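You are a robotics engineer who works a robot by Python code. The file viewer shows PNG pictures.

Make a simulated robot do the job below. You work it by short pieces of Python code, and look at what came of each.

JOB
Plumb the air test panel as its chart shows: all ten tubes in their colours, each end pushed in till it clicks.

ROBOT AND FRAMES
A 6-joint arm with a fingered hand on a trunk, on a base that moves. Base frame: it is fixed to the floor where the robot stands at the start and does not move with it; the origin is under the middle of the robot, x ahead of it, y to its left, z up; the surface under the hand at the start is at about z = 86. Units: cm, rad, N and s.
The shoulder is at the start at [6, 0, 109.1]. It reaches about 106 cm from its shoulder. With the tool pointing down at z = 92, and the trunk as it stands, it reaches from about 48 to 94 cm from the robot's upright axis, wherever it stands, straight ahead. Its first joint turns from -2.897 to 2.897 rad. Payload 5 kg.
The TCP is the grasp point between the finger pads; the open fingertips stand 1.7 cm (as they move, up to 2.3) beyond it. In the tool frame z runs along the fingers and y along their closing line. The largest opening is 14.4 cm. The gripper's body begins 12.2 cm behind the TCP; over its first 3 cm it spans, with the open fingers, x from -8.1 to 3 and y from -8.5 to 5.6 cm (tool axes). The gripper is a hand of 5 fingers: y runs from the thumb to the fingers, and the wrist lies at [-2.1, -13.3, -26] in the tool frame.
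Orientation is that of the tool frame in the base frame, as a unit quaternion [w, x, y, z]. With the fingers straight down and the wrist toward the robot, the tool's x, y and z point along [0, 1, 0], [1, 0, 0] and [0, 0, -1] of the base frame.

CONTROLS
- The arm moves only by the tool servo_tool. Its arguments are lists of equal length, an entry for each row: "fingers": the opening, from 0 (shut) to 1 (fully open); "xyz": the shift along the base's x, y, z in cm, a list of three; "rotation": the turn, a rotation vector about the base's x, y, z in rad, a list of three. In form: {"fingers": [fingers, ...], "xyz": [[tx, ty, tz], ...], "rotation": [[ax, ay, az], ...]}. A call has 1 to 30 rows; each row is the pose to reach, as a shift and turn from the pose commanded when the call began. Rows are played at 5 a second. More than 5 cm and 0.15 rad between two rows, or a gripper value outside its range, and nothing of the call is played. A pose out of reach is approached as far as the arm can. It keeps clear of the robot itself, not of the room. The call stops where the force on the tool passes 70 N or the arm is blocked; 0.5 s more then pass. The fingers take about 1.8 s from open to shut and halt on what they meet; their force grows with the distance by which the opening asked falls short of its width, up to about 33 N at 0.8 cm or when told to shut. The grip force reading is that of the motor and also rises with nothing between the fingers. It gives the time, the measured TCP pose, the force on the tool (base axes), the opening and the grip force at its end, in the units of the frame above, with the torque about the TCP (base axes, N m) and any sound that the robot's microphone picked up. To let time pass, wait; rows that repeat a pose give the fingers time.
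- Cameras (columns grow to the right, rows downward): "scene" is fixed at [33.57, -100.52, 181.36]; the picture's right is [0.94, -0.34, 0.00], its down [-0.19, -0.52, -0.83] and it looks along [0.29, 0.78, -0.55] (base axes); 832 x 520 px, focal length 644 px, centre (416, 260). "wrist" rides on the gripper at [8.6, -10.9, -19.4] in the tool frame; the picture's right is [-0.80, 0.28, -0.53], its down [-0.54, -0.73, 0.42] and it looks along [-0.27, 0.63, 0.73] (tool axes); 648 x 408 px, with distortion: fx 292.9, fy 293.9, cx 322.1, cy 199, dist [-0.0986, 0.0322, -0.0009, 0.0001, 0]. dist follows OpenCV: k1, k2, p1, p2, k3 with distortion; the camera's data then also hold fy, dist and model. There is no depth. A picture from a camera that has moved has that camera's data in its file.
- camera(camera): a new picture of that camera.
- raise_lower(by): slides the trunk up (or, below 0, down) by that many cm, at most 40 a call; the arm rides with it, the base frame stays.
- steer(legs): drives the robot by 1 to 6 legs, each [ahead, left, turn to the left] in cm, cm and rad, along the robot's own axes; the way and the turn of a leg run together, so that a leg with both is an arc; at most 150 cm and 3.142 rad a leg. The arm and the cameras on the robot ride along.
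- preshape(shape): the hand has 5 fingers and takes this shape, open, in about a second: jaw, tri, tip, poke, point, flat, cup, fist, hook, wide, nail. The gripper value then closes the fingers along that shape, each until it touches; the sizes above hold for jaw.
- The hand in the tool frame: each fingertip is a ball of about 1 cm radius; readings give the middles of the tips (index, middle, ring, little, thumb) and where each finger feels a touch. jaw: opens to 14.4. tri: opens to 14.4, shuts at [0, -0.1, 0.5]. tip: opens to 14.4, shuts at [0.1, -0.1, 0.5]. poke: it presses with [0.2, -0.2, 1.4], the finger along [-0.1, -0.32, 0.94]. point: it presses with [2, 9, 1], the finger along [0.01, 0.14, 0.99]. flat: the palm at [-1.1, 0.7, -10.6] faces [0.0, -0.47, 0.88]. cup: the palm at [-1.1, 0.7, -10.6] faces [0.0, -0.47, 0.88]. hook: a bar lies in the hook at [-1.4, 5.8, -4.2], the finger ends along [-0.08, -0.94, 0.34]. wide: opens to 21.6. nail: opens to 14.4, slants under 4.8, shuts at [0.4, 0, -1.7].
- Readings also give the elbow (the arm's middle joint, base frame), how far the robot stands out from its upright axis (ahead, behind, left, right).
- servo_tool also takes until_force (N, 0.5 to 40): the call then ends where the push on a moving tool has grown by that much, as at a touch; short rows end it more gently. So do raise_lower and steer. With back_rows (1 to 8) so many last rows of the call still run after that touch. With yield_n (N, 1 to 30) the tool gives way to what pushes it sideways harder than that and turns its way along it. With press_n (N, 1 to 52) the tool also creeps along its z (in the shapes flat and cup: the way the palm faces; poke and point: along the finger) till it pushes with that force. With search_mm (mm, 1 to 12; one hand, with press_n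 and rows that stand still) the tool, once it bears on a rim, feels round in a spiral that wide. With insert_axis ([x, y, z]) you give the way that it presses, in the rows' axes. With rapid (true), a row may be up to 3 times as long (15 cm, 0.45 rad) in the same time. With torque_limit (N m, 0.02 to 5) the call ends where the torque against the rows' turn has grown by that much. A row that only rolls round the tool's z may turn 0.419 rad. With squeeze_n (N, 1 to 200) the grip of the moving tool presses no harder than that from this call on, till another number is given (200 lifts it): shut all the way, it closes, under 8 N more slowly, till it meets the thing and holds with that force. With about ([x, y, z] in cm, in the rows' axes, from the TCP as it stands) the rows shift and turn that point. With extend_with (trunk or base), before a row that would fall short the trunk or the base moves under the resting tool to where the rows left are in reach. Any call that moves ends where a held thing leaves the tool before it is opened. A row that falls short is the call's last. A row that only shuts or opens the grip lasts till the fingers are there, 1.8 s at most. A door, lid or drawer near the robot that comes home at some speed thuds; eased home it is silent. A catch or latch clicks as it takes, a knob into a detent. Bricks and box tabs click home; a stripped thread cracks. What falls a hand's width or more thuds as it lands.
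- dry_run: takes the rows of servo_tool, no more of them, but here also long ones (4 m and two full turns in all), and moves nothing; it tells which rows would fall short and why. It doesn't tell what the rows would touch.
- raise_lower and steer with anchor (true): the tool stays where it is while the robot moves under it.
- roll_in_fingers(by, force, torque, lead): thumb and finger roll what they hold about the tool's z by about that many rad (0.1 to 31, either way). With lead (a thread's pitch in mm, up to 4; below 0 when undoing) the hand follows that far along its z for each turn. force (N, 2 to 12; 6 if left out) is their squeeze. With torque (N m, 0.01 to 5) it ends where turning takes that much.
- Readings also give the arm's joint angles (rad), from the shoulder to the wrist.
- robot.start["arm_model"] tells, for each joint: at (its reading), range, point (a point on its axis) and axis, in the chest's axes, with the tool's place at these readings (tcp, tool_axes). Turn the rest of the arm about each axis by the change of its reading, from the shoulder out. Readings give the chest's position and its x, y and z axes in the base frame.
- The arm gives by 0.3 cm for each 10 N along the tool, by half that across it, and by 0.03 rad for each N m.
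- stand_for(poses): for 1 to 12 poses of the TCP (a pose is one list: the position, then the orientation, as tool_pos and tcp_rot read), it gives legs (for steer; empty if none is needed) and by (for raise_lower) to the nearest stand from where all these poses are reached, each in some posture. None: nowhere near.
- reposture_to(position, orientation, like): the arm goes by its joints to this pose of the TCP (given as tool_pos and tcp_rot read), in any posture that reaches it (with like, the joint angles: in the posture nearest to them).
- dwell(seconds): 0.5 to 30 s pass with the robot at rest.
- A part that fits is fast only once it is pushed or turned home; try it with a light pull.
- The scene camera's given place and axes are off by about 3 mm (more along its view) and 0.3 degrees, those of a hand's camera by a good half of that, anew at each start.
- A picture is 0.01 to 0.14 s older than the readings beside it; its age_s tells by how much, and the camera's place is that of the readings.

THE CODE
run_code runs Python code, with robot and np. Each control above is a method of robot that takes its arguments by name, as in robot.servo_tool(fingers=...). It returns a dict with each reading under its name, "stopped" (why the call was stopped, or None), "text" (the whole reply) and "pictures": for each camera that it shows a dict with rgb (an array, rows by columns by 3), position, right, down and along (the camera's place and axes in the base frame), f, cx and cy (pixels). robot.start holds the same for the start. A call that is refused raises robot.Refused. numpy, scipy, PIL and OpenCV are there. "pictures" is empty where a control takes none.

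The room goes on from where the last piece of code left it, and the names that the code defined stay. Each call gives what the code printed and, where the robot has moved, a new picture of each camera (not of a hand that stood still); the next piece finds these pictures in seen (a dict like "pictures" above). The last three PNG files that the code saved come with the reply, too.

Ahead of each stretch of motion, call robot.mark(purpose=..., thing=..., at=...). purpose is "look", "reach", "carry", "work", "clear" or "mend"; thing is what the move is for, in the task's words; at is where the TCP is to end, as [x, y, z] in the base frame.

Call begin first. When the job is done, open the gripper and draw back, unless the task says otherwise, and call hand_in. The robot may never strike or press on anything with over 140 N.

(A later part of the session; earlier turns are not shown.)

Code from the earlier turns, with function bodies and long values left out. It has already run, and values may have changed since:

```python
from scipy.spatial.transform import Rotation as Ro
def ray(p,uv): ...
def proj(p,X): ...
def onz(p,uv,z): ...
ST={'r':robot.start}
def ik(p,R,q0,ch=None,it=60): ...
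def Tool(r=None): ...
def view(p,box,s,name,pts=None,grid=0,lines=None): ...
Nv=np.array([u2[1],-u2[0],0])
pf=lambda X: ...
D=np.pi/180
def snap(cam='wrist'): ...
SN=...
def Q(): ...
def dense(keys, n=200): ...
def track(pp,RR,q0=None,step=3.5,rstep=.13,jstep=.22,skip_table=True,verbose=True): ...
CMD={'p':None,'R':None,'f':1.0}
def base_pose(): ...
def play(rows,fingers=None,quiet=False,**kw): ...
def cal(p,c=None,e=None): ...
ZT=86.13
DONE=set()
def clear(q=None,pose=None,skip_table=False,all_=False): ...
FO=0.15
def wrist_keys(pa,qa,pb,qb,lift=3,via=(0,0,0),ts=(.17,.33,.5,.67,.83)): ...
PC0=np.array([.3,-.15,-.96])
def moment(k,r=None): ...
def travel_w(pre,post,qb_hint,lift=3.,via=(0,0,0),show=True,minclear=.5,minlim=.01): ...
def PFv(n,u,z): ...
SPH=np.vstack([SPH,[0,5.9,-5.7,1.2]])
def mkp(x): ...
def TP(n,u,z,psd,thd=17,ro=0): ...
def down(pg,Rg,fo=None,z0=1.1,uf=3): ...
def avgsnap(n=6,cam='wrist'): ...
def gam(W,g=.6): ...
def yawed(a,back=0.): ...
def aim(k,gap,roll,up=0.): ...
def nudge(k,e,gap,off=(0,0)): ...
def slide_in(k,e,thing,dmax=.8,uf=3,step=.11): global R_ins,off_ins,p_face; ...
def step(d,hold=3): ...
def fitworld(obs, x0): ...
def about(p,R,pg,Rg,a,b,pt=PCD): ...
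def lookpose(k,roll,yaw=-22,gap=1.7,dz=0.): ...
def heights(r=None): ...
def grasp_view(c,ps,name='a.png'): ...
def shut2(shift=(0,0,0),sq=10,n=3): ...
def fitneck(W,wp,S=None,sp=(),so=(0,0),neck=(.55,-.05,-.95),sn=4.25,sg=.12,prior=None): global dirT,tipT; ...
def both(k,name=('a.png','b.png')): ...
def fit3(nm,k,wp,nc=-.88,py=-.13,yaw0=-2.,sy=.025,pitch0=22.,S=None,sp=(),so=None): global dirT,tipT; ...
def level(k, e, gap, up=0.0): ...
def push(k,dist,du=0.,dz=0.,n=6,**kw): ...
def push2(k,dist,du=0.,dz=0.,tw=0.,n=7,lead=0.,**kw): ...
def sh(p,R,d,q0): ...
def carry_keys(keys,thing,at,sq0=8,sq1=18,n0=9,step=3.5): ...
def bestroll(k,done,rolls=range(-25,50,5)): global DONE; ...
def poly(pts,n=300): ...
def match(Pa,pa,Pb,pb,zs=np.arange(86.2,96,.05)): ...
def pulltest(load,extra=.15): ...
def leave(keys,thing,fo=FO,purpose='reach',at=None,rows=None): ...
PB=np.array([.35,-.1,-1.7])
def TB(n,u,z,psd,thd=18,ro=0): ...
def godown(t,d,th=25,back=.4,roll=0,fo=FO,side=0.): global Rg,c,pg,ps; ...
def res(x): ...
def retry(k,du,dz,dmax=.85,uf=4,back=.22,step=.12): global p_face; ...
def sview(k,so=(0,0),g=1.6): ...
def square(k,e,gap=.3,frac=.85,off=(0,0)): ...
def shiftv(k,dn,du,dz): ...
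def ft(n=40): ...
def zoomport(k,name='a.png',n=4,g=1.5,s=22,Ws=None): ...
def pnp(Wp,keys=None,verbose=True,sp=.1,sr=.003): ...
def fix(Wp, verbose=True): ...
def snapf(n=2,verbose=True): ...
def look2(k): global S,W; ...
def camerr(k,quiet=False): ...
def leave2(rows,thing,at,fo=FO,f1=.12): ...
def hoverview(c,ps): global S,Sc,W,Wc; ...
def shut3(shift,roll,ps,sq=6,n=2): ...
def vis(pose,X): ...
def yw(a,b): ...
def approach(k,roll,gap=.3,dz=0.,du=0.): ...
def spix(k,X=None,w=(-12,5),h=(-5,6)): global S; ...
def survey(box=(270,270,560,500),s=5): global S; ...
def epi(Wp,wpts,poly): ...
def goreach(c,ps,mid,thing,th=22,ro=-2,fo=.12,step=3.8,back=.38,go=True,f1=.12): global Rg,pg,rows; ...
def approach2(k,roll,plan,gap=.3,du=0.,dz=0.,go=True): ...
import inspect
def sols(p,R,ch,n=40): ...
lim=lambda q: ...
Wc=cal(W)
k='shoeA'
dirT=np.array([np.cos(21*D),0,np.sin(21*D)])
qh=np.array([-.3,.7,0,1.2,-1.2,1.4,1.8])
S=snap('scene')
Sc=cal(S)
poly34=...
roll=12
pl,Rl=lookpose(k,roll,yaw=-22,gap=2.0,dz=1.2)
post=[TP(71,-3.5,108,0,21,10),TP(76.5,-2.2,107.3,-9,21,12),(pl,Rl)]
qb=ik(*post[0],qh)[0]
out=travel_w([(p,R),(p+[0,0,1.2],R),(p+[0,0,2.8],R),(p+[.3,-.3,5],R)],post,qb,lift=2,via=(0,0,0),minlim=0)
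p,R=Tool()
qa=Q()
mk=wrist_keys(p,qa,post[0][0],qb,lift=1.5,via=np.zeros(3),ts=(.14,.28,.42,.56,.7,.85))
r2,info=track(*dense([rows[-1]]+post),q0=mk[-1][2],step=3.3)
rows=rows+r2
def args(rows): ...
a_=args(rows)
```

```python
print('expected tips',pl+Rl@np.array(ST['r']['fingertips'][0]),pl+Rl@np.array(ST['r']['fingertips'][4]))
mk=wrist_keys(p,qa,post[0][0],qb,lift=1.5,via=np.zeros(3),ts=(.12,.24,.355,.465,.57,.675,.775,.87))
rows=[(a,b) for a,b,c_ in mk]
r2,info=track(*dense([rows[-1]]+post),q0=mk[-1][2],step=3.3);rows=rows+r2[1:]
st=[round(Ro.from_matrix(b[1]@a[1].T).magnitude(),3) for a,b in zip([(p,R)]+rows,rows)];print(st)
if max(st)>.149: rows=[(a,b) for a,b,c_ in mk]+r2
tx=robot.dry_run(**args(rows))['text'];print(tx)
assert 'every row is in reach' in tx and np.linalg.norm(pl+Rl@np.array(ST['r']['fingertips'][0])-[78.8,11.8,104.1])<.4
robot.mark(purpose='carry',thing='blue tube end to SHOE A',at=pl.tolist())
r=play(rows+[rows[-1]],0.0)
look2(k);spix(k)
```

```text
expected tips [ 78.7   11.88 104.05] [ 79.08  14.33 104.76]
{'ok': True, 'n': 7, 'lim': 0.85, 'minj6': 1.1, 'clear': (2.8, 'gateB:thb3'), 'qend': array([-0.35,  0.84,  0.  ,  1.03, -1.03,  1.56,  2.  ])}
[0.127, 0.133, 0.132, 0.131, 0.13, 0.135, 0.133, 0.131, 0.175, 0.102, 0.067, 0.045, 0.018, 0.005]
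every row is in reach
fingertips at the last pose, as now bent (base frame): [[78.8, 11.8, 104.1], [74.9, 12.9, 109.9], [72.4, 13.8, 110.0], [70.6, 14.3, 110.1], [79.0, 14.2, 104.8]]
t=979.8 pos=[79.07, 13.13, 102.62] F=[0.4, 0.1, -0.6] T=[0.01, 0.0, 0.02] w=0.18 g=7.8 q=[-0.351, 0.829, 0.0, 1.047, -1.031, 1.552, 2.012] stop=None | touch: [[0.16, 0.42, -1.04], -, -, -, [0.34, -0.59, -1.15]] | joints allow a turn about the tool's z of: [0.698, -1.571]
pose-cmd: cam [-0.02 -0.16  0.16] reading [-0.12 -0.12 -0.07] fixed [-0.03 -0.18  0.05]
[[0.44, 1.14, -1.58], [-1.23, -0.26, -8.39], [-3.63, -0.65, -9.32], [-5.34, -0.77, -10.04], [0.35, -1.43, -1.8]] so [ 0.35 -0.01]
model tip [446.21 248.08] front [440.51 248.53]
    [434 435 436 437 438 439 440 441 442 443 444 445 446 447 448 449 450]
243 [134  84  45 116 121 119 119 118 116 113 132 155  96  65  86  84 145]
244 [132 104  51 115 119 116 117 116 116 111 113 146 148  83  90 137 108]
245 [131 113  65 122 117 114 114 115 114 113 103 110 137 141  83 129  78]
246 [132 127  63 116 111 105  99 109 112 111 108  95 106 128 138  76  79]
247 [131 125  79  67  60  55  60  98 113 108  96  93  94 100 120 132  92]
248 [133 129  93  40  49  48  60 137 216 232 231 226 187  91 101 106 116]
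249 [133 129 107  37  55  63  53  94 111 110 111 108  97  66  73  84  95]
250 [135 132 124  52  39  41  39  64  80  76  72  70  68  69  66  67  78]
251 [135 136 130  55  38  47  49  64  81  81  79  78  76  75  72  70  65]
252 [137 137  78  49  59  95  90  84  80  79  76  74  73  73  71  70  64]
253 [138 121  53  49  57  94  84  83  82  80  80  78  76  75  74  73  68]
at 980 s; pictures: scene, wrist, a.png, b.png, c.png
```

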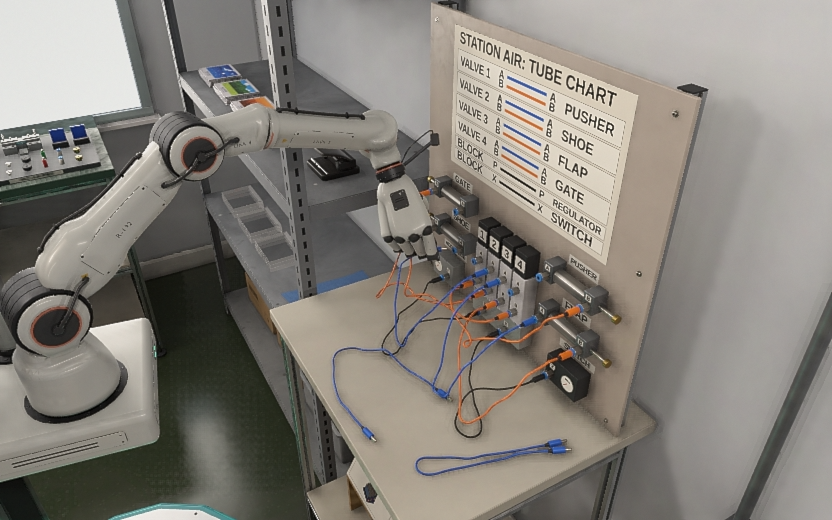

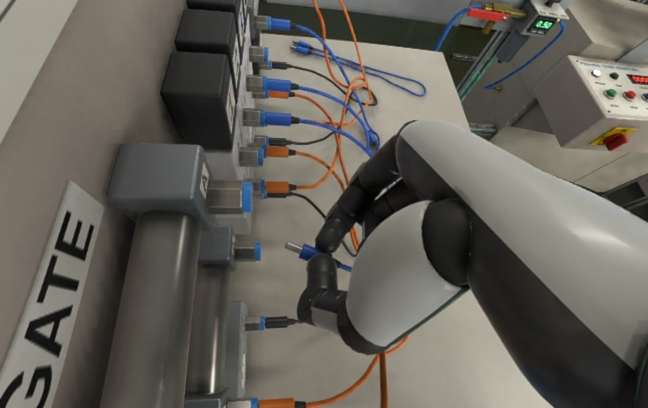

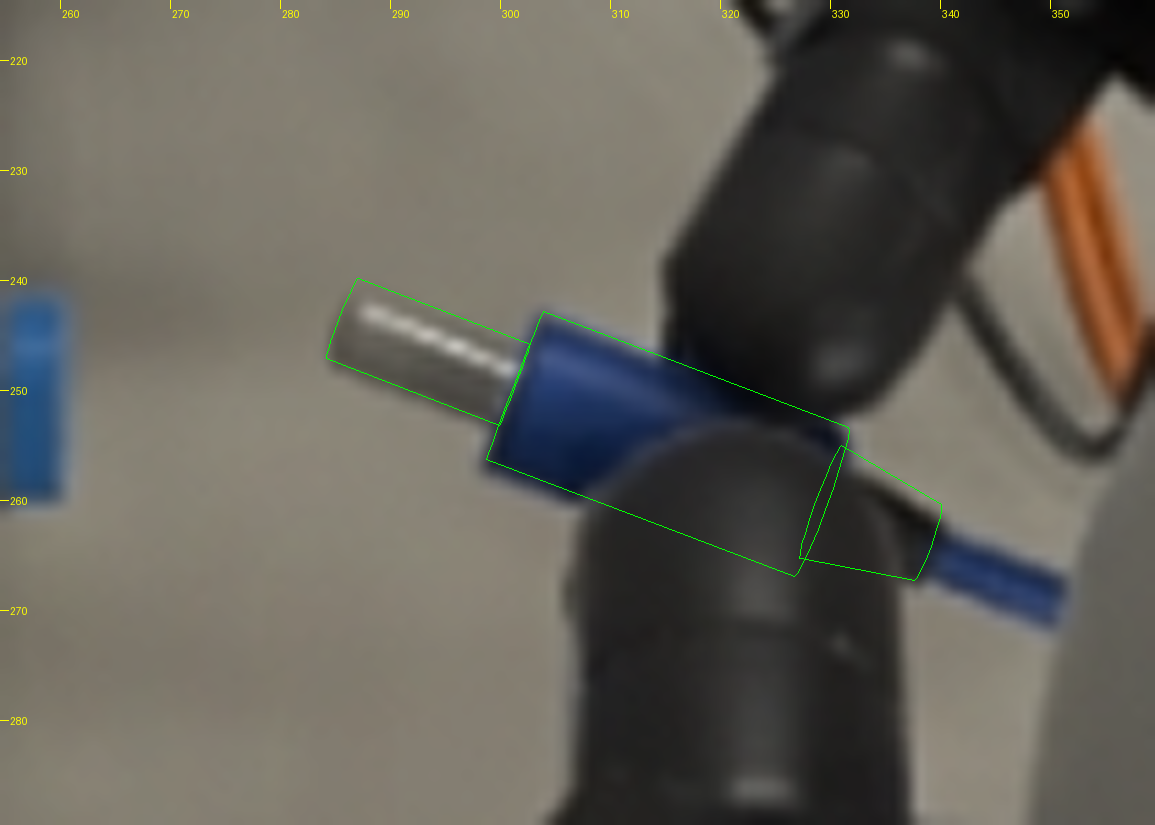

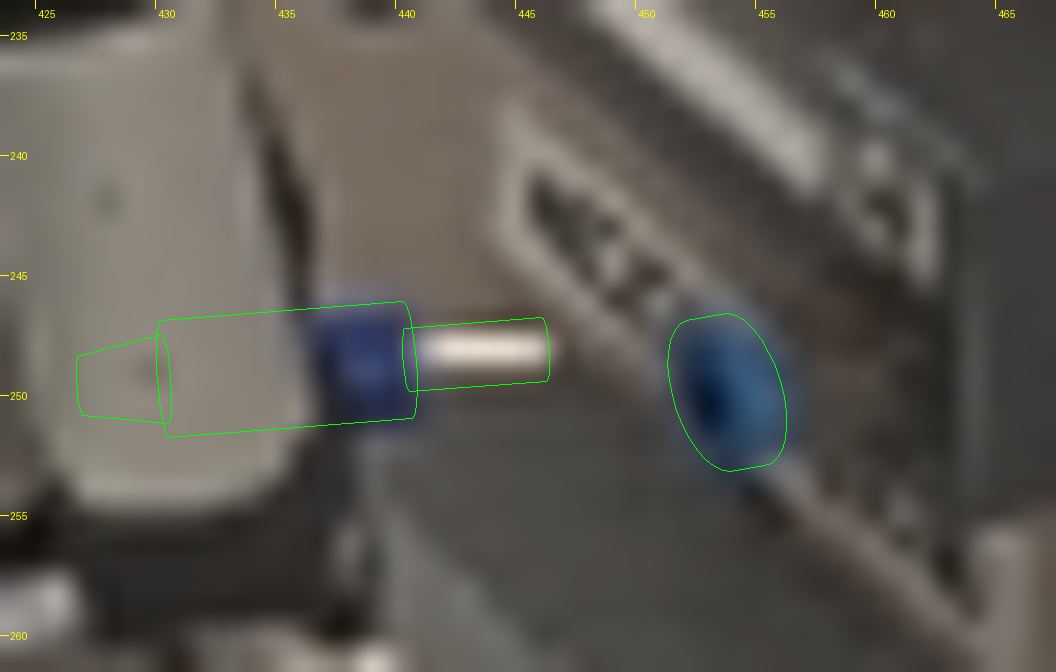

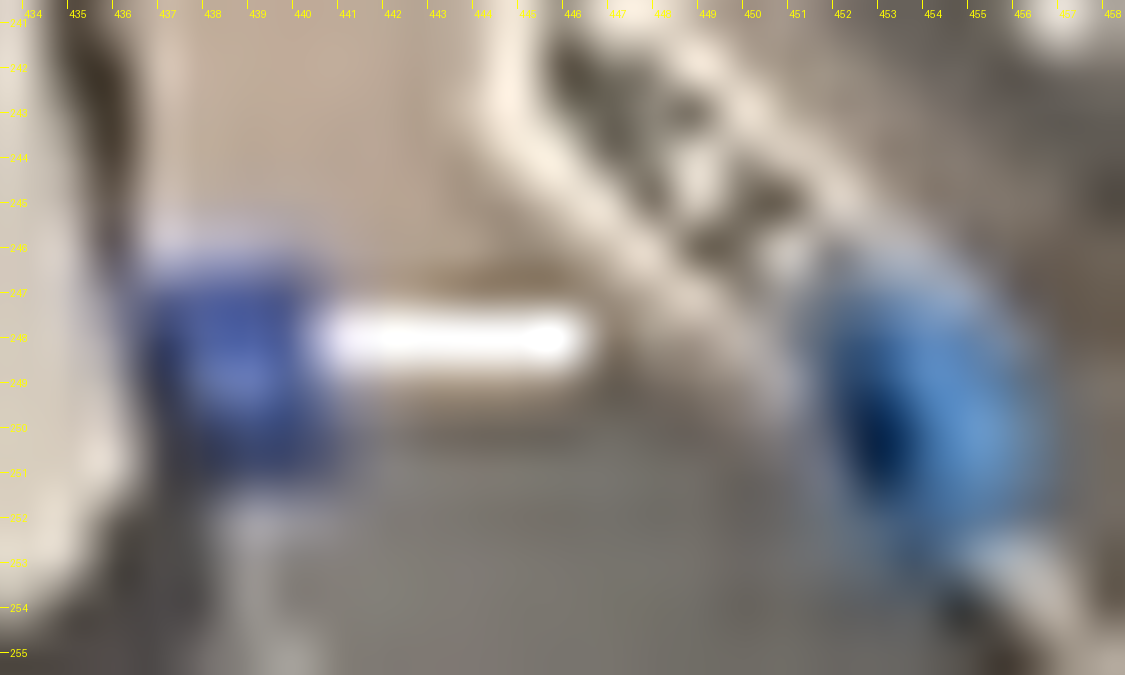

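```python
fit3('a',k,[(0,(285.8,244.6)),(1.3,(301.3,250.3)),(4.4,(338.9,264.5))],sy=.08,S=S,sp=[(0,(446.6,248.2)),(1.3,(440.6,248.75))],py=-.14,nc=-.92,pitch0=21,yaw0=0,so=[.3,0])
robot.mark(purpose='carry',thing='blue tube end to SHOE A',at=aim(k,.3,roll)[0].tolist())
e,W=approach(k,roll,dz=-.02,du=.06);zoomport(k,'c.png',n=2)
```

```text
tip [ 2.99 -0.16  0.17] pitch,yaw [21.06 -0.34] pinch [ 0.26 -0.14 -0.88] res [-0.3 -0.3  0.2  0.3 -0.1 -0.2 -0.8  0.2  0.2 -0.1 -0.1 -0.1  0.1  0.  -0.1]
model px tip [285.68 244.46] front [301.38 250.41] end [338.86 264.44]
tip rel port (n,u,z) [-2.04 -0.13  1.2 ] dir yaw,pitch [-21.75   0.41]
at full depth [-0.29  0.8   0.    1.12 -0.91  1.22  1.77] [(1.9, '1A:pip'), (2.4, 'gateA:thb3'), (2.5, 'parts:idx'), (3.3, 'shoeA:idx2')]
{'ok': True, 'n': 6, 'lim': 1.0, 'minj6': 1.17, 'clear': (2.8, 'gateB:thb3'), 'qend': array([-0.29,  0.74,  0.  ,  1.23, -0.91,  1.18,  1.82])}
t=981.5 pos=[80.74, 12.48, 101.7] F=[-0.6, 0.1, -0.4] T=[-0.02, 0.02, 0.03] w=0.18 g=7.9 q=[-0.288, 0.735, 0.0, 1.23, -0.909, 1.173, 1.826] stop=None | touch: [[0.34, 0.39, -1.11], -, -, -, [0.18, -0.63, -1.11]] | joints allow a turn about the tool's z of: [0.698, -1.047]
[[0.44, 1.14, -1.58], [-1.23, -0.26, -8.39], [-3.63, -0.65, -9.32], [-5.34, -0.77, -10.04], [0.35, -1.43, -1.8]]
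pose-cmd: cam [-0.06 -0.1   0.15] reading [-0.06  0.01  0.15] fixed [-0.04 -0.15  0.14]
tip rel port [-0.34 -0.1   0.14] yaw,pitch [-0.3  0.4]
px/cm 12.8 image-down per cm u,z [12.8, -3.6]
at 982 s; pictures: scene, wrist, b.png, a.png, c.png
```

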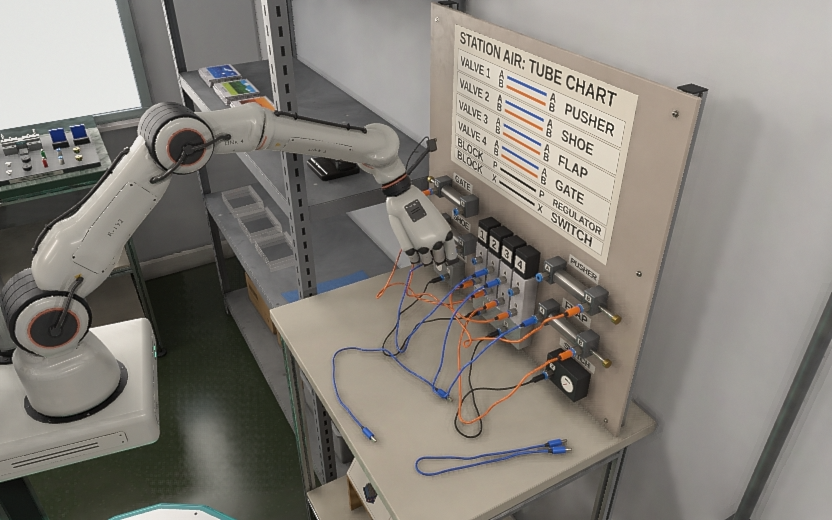

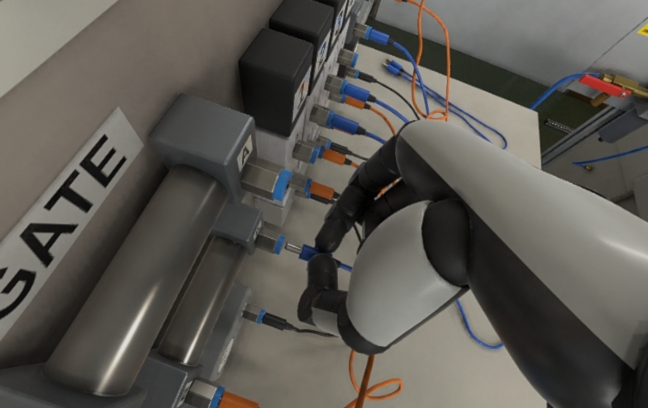

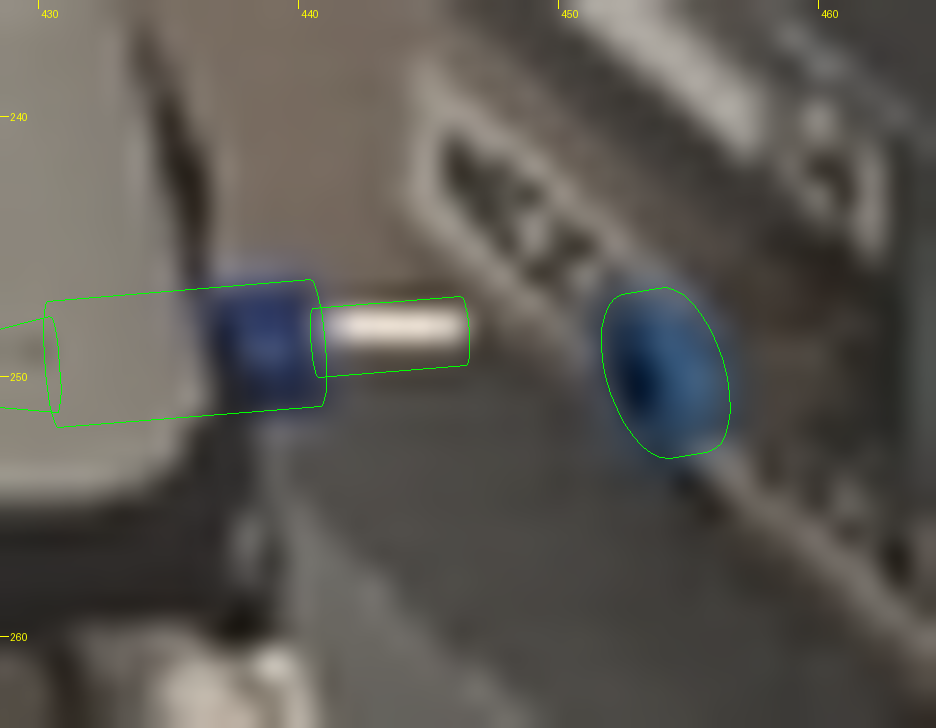

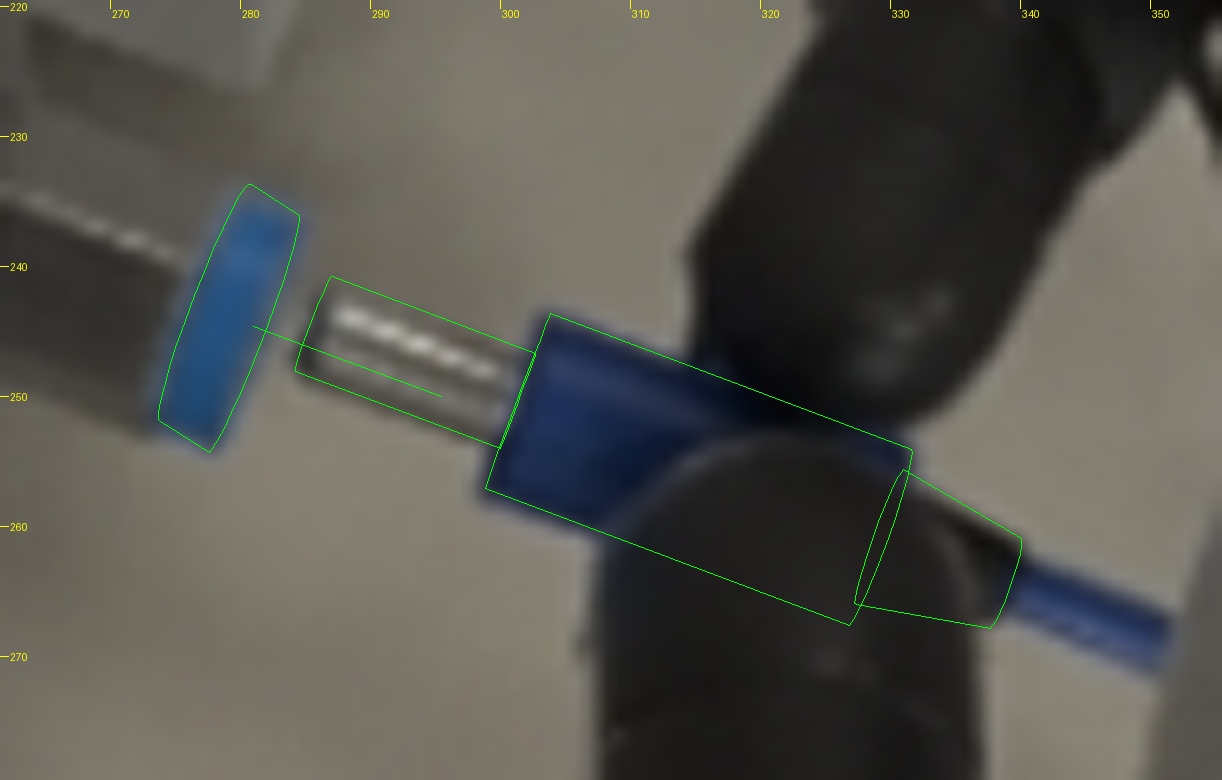

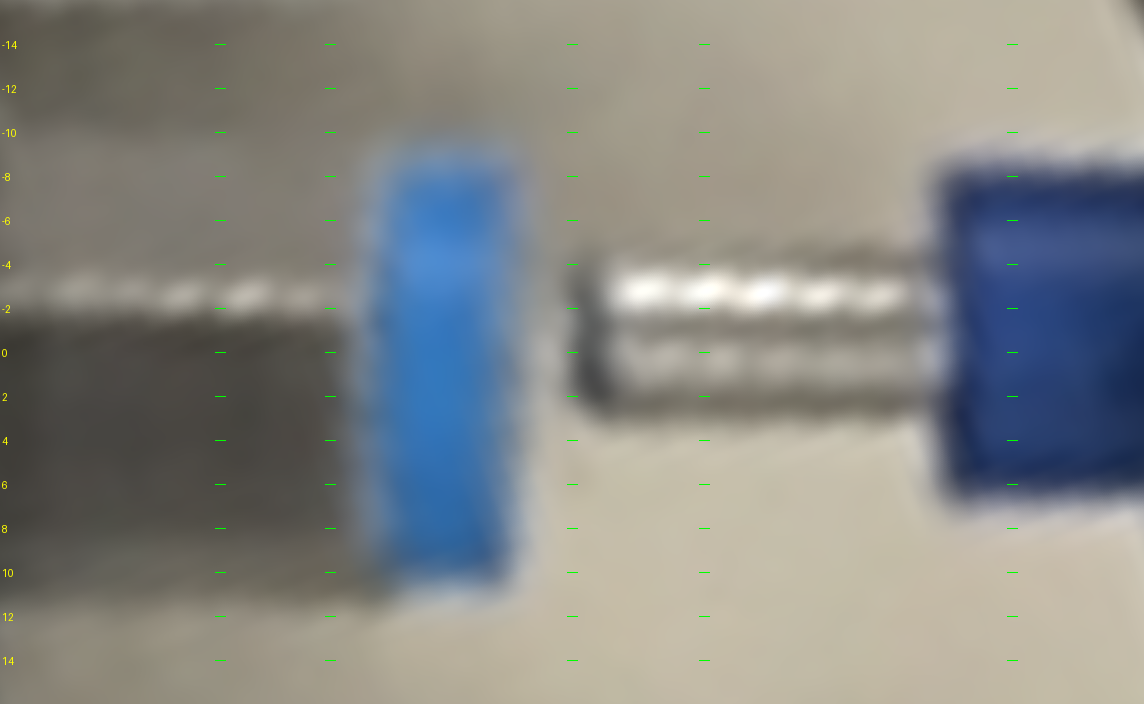

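```python
e=np.array([-.34,-.08,.16])
r,dep=slide_in(k,e,'push blue tube end into SHOE A',dmax=.55,uf=3,step=.12)
camerr(k);zoomport(k,'c.png',n=2)
```

```text
depth [ 0.43  0.   -0.1 ] F [ 0.2 -0.1  0.1] w 0.14 g 12.9 stop stopped in row 7:  of 7 heard None [[0.19, 0.44, -0.85], None, None, None, [0.14, -0.6, -0.81]]
pose-cmd: cam [-0.07 -0.16 -0.03] reading [0. 0. 0.] fixed [-0.16 -0.21 -0.02]
tip rel port [ 0.25 -0.09 -0.13] yaw,pitch [-0.4  0.3]
px/cm 13.0 image-down per cm u,z [12.9, -3.7]
at 983 s; pictures: scene, wrist, a.png, c.png
```

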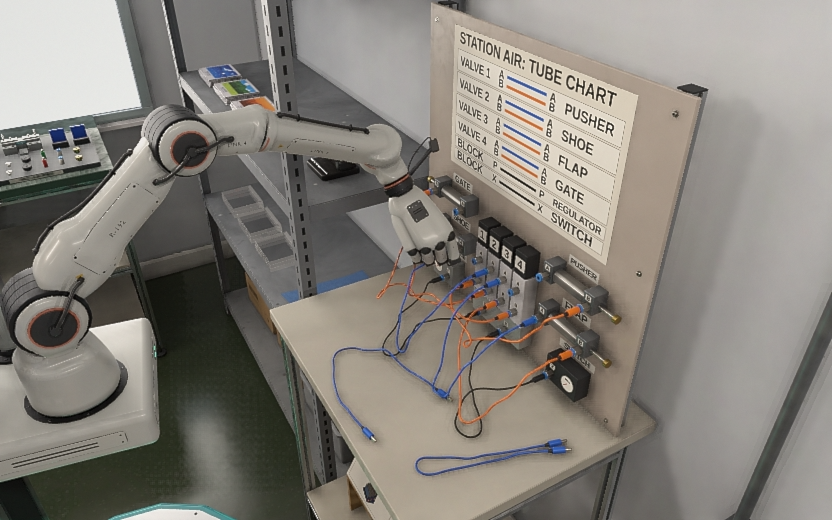

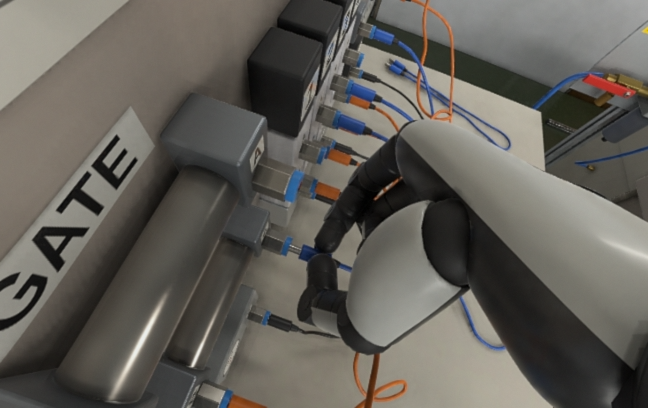

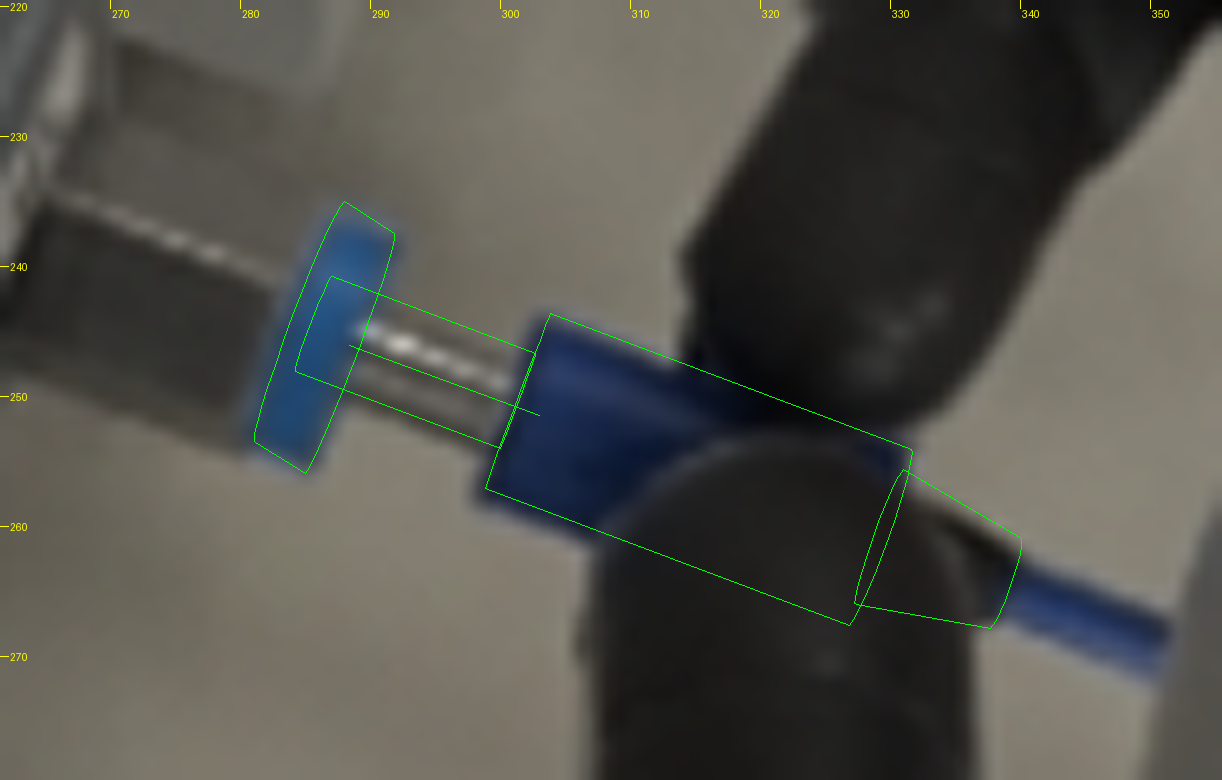

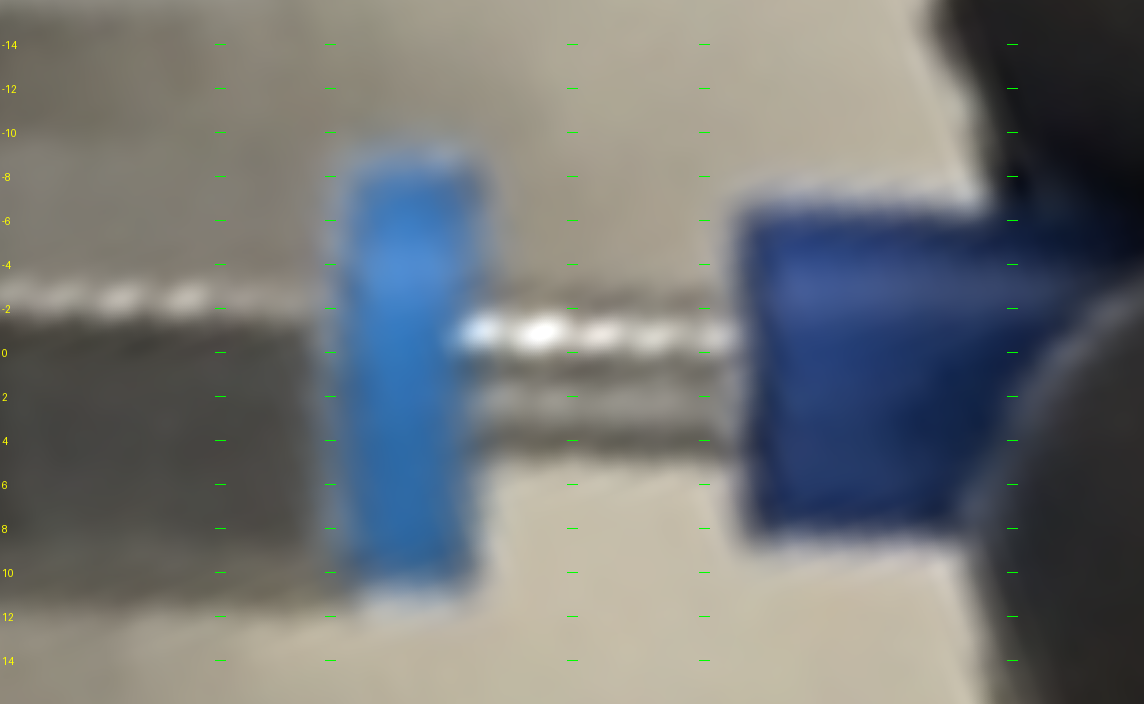

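```python
r,F=push2(k,1.55,du=.02,dz=.18,tw=-2,n=7,squeeze_n=200)
moment(k);e,W=camerr(k)
```

```text
t=985.0 pos=[82.36, 12.81, 101.51] F=[-15.4, -1.6, 1.2] T=[0.01, -0.14, 0.01] w=0.08 g=33.0 q=[-0.29, 0.813, 0.0, 1.101, -0.918, 1.257, 1.791] stop=None | touch: [[0.12, 0.42, -0.76], -, -, -, [0.18, -0.58, -0.94]] | joints allow a turn about the tool's z of: [0.524, -1.047] | heard: snap
hand depth [ 1.31 -0.02 -0.03] F [-15.5   1.    1.2] HEARD snap
F [-15.45   0.96   1.2 ] M at hole (n,u,z) [-0.    0.04  0.02]
pose-cmd: cam [-0.02 -0.2   0.11] reading [0. 0. 0.] fixed [ 0.   -0.13  0.07]
tip rel port [ 1.29 -0.13  0.01] yaw,pitch [-2.3 -0.1]
at 985 s; pictures: scene, wrist, a.png
```

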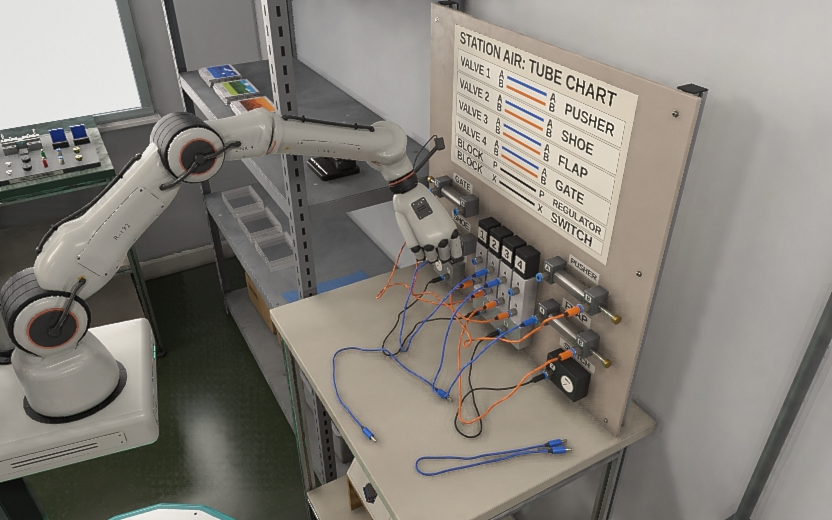

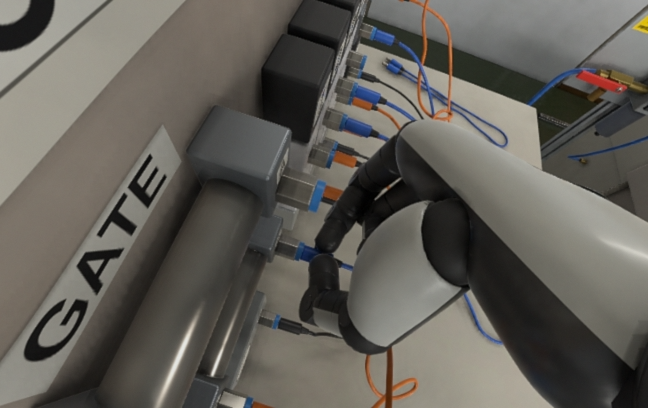

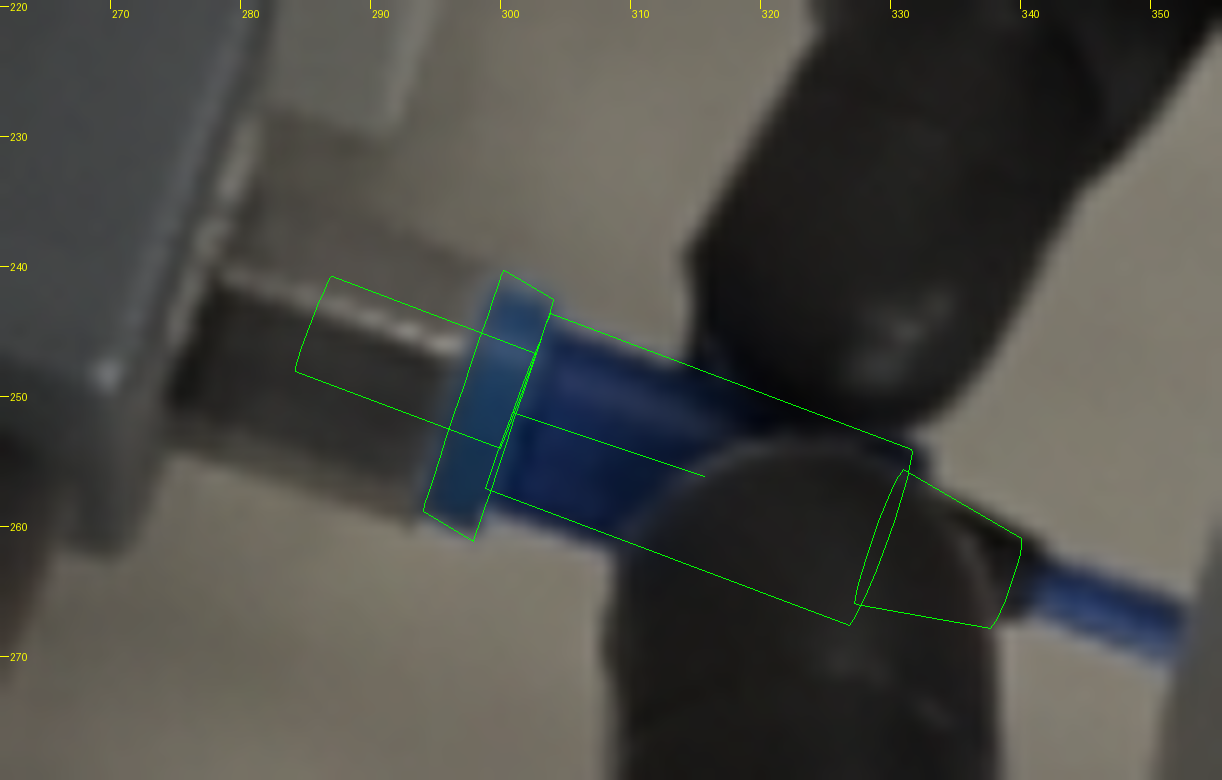

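```python
DONE.add(k);F=pulltest(15.4,extra=.22)
survey(box=(310,280,500,460),s=6)
```

```text
t=986.1 pos=[82.12, 12.78, 101.74] F=[6.9, 1.7, -1.4] T=[0.01, 0.02, 0.05] w=0.02 g=32.9 q=[-0.291, 0.792, 0.0, 1.133, -0.92, 1.237, 1.805] stop=None | touch: [[0.23, 0.42, -0.88], -, -, -, [0.09, -0.7, -0.85]] | joints allow a turn about the tool's z of: [0.524, -1.047]
pull F [ 7.1  0.5 -1.4] None
at 986 s; pictures: scene, wrist, b.png, c.png
```

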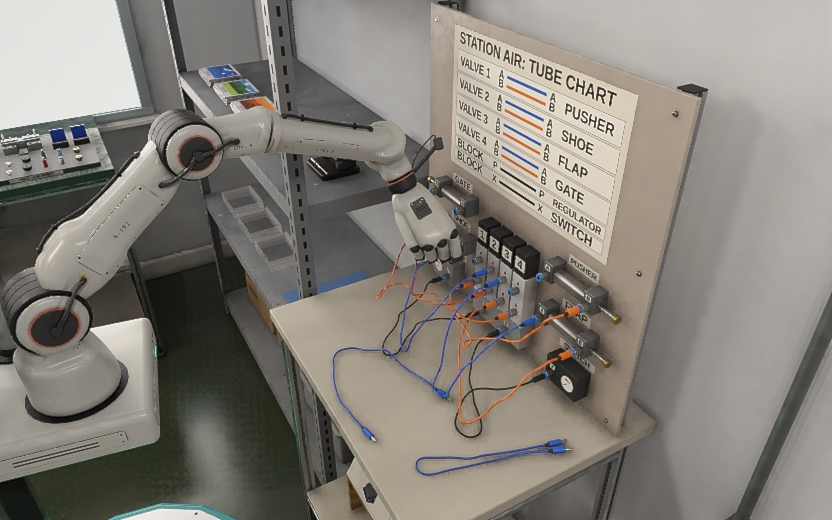

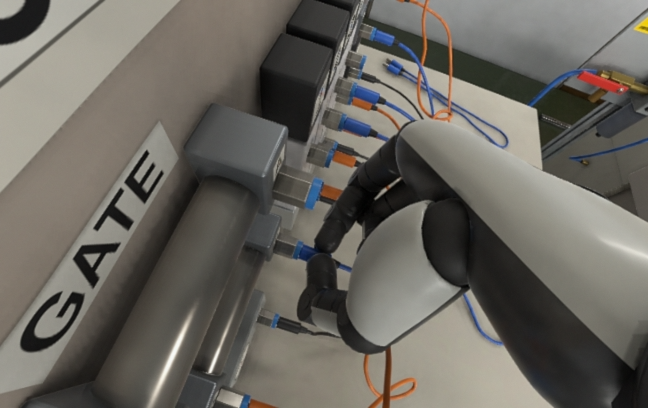

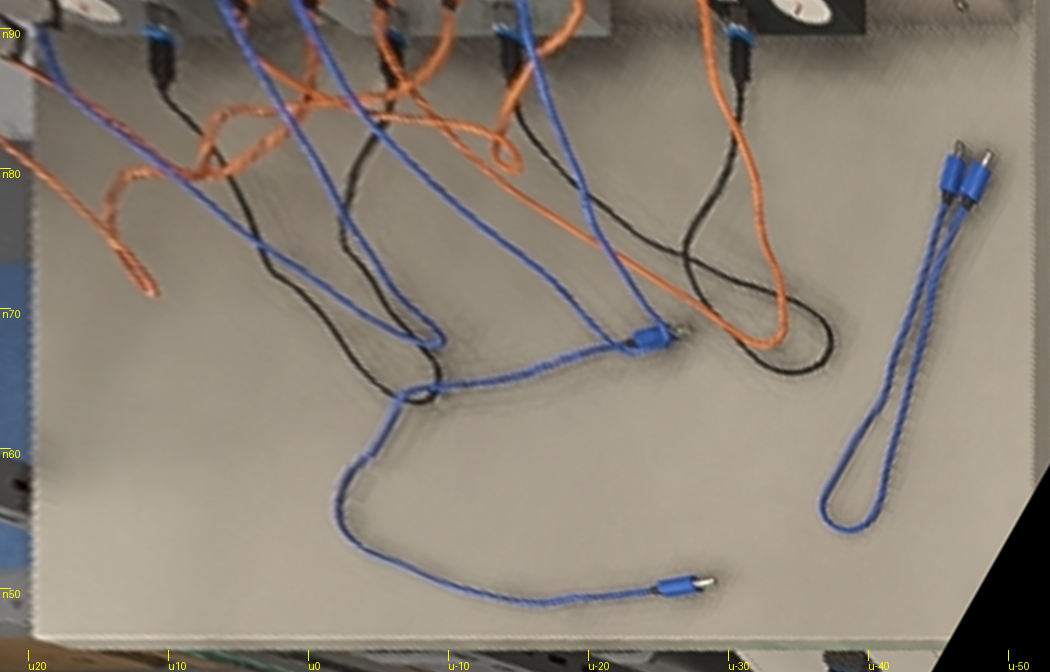

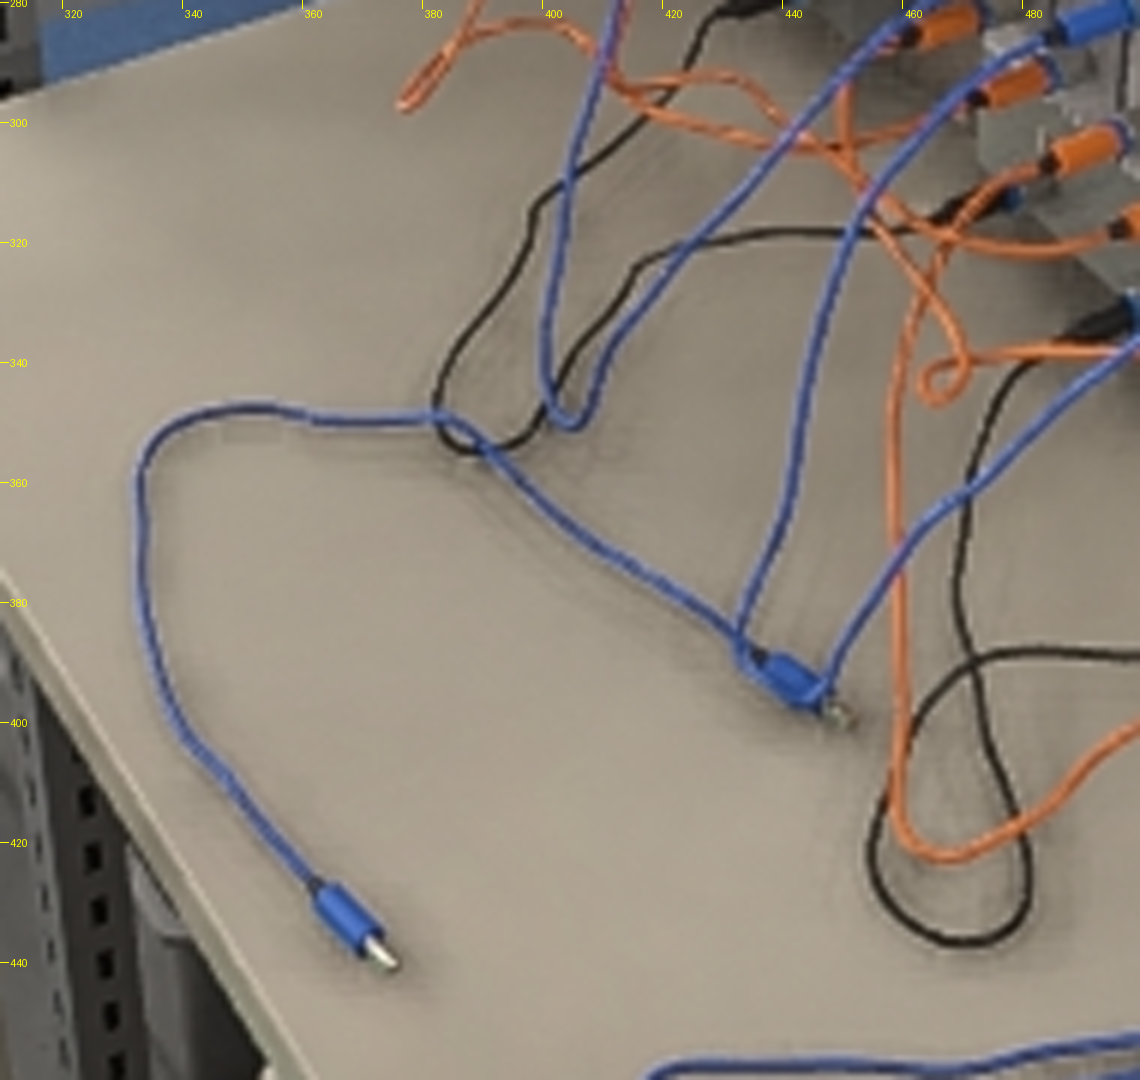

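```python
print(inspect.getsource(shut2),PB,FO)
Sc=cal(S)
for uv in [(333,358),(336,352),(343,348.6),(351,347.7),(362,349),(372,349.4),(382,348.7),(390,354),(400,364),(420,378),(432,385)]: print(uv,pf(onz(Sc,uv,ZT+.25)).round(1))
p,R=Tool();zt=R[:,2]
ph,Rh=TB(58.3,-3.3,90.0,-27,7)
keys=[(p,R),(p-1.3*zt-.4*Nv,R),(p-2.8*zt-2.6*Nv,R),TP(72.5,-2.5,107.5,3,18,7),TP(63,-3.2,100.5,-15,12,2),(ph+[0,0,2.5],Rh),(ph,Rh)]
rows,info=track(*dense(keys),step=3.6)
print(ik(*TB(58.3,-3.3,87.15,-27,7),info['qend'])[0])
for x in [(57,5,89,-35),(48,5,90,-35),(39,2,90,-30),(49,8,88,-35)]:
    q,e=ik(*TB(*x,7),info['qend']);print(x,q.round(2),round(e,3),clear(q,skip_table=True))
```

```text
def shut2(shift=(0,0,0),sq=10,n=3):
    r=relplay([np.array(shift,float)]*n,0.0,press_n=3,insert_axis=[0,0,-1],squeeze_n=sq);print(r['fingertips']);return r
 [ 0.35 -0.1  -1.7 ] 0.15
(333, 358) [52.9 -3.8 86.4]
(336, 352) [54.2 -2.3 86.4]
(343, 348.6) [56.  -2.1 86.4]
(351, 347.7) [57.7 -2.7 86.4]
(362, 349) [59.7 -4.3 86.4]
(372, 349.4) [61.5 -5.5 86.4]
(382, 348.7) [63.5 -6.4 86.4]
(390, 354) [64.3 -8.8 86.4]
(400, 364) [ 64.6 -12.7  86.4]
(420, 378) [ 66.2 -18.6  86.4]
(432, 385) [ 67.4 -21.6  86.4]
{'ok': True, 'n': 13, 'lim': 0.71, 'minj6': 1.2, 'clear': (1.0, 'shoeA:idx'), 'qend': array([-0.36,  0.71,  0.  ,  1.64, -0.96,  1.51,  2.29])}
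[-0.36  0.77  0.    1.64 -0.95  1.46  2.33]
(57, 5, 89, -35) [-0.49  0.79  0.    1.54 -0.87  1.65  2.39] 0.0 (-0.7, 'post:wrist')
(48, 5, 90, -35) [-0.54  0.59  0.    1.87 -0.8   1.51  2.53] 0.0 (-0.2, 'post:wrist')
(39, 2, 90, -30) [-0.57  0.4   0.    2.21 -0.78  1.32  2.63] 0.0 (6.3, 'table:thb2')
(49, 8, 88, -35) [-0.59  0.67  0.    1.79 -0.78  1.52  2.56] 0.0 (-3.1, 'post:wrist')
at 986 s; pictures: none, as the robot has not moved
```

```python
D0=set(DONE)
tipT=np.array([3.0,-.14,.12]);dirT=np.array([np.cos(21*D),0,np.sin(21*D)])
DONE|={'1A','pushA'}
for ro in (-5,0,5,10,15,20,25):
    qf=ik(*aim('4A',-1.5,ro),qh)[0];print('4A',ro,clear(qf,skip_table=True,all_=True)[:4])
DONE.clear();DONE|=D0
for ro in (-15,-10,-5,0,5,10):
    qf=ik(*aim('1A',-1.5,ro),qh)[0];ql,el=ik(*lookpose('1A',ro,-22,2.,.5),qh);print('1A',ro,clear(qf,skip_table=True,all_=True)[:4],clear(ql,skip_table=True),round(el,3))
def tract(path,b,L):
    b=np.array(b,float)
    for a,c_ in zip(path[:-1],path[1:]):
        for s in np.linspace(0,1,30):
            x=np.array(a)*(1-s)+np.array(c_)*s;v=b-x;n=np.linalg.norm(v)
            if n>L:b=x+v*L/n;h=np.degrees(np.arctan2(v[1],v[0]))+9.5
    return b.round(1),round(h),round(n,1)
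path=[(60.3,-4.7),(56,2),(48,7),(39.5,5.5),(48.8,9.5)]
print(tract(path,(68,-24.5),24),tract(path,(50.2,-26.3),30))
for x in [(60.3,-4.7,87.15,-24),(56,2,89.5,-12),(48,7,91,0),(39.5,5.5,91.5,5),(48.8,9.5,88,5)]:
    q,e=ik(*TB(*x,7),info['qend']);print(x,q.round(2),round(e,3),clear(q,skip_table=True,all_=True)[:2])
```

```text
4A -5 [(-0.7, '3A:thb2'), (1.4, 'pushA:kn1'), (2.4, '2A:thb2'), (2.7, 'parts:idx')]
4A 0 [(-0.3, '3A:thb2'), (1.0, 'pushA:kn1'), (2.6, '2A:thb2'), (2.7, 'parts:idx')]
4A 5 [(0.1, '3A:thb2'), (0.7, 'pushA:kn1'), (2.7, 'parts:idx'), (2.9, '2A:thb2')]
4A 10 [(0.5, '3A:thb2'), (0.7, 'pushA:kn1'), (2.7, 'parts:idx'), (2.8, 'flapA:pip')]
4A 15 [(0.8, '3A:thb2'), (0.9, 'pushA:kn1'), (2.1, 'flapA:pip'), (2.7, 'parts:idx')]
4A 20 [(1.2, '3A:thb2'), (1.3, 'pushA:kn1'), (1.5, 'flapA:pip'), (2.7, 'parts:idx')]
4A 25 [(0.8, 'flapA:pip'), (1.6, '3A:thb2'), (1.8, 'pushA:kn1'), (2.7, 'parts:idx')]
1A -15 [(1.4, '2A:idx'), (1.6, 'shoeA:thb2'), (1.7, 'gateA:thb3'), (2.7, 'parts:idx')] (1.2, 'shoeA:thb2') 0.0
1A -10 [(1.2, '2A:idx2'), (1.5, 'gateA:thb3'), (1.9, 'shoeA:thb2'), (2.7, 'parts:idx')] (1.5, 'shoeA:thb2') 0.0
1A -5 [(0.9, '2A:idx2'), (1.5, 'gateA:thb3'), (2.2, 'shoeA:thb2'), (2.7, 'parts:idx')] (1.9, 'shoeA:thb2') 0.0
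1A 0 [(0.5, '2A:idx2'), (1.6, 'gateA:thb3'), (2.5, 'shoeA:thb2'), (2.7, 'parts:idx')] (2.2, 'gateA:thb3') 0.0
1A 5 [(0.1, '2A:idx2'), (1.8, 'gateA:thb3'), (2.4, '3A:pip'), (2.7, 'parts:idx')] (2.5, 'gateA:thb3') 0.0
1A 10 [(-0.3, '2A:idx2'), (1.7, '3A:pip'), (2.2, 'gateA:thb3'), (2.7, 'parts:idx')] (2.9, 'gateA:thb3') 0.0
(array([58.4, -9.3]), -28, np.float64(21.1)) (array([ 49.8, -20.5]), -79, np.float64(30.1))
(60.3, -4.7, 87.15, -24) [-0.34  0.79  0.    1.6  -0.98  1.45  2.28] 0.0 [(1.3, 'table:thb2'), (8.1, 'board:wrist')]
(56, 2, 89.5, -12) [-0.49  0.63  0.    1.81 -0.99  1.36  2.31] 0.0 [(0.9, 'post:wrist'), (2.4, 'board:wrist')]
(48, 7, 91, 0) [-0.67  0.44  0.    2.09 -1.    1.25  2.39] 0.0 [(4.4, 'post:cam'), (4.6, 'board:cam')]
(39.5, 5.5, 91.5, 5) [-0.75  0.25  0.    2.38 -1.01  1.16  2.49] 0.0 [(9.0, 'table:thb2'), (10.5, 'post:cam')]
(48.8, 9.5, 88, 5) [-0.71  0.53  0.    2.06 -1.03  1.19  2.43] 0.0 [(1.3, 'post:cam'), (1.4, 'board:cam')]
at 986 s; pictures: none, as the robot has not moved
```

```python
p,R=Tool();zt=R[:,2]
ph,Rh=TB(60.0,-4.5,90.0,-26,7)
keys=[(p,R),(p-1.3*zt-.4*Nv,R),(p-2.8*zt-2.6*Nv,R),TP(72.5,-2.8,107.5,3,18,7),TP(63.5,-4,100.5,-15,12,2),(ph+[0,0,2.5],Rh),(ph,Rh)]
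rows,info=track(*dense(keys),step=3.6)
assert info['ok'] and info['clear'][0]>.5
r=leave2(rows,'middle of the loose blue tube',ph,fo=.11,f1=.12)
W=snap();Wc=cal(W);S=snap('scene');Sc=cal(S)
view(W,(200,160,440,340),5,'a.png',{'PB':proj(Wc,PFv(60,-4.5,ZT+.25))},20)
view(S,(320,310,420,400),11,'b.png',{'PB':proj(Sc,PFv(60,-4.5,ZT+.25))},10)
```

```text
{'ok': True, 'n': 13, 'lim': 0.75, 'minj6': 1.2, 'clear': (1.0, 'shoeA:idx'), 'qend': array([-0.34,  0.74,  0.  ,  1.6 , -0.98,  1.52,  2.25])}
t=991.8 pos=[59.23, 5.28, 88.09] F=[-1.0, 0.1, -0.4] T=[-0.03, 0.02, -0.01] w=1.76 g=0.1 q=[-0.342, 0.745, 0.0, 1.597, -0.984, 1.522, 2.258] stop=None | joints allow a turn about the tool's z of: [1.396, -1.92]
at 992 s; pictures: scene, wrist, a.png, b.png
```

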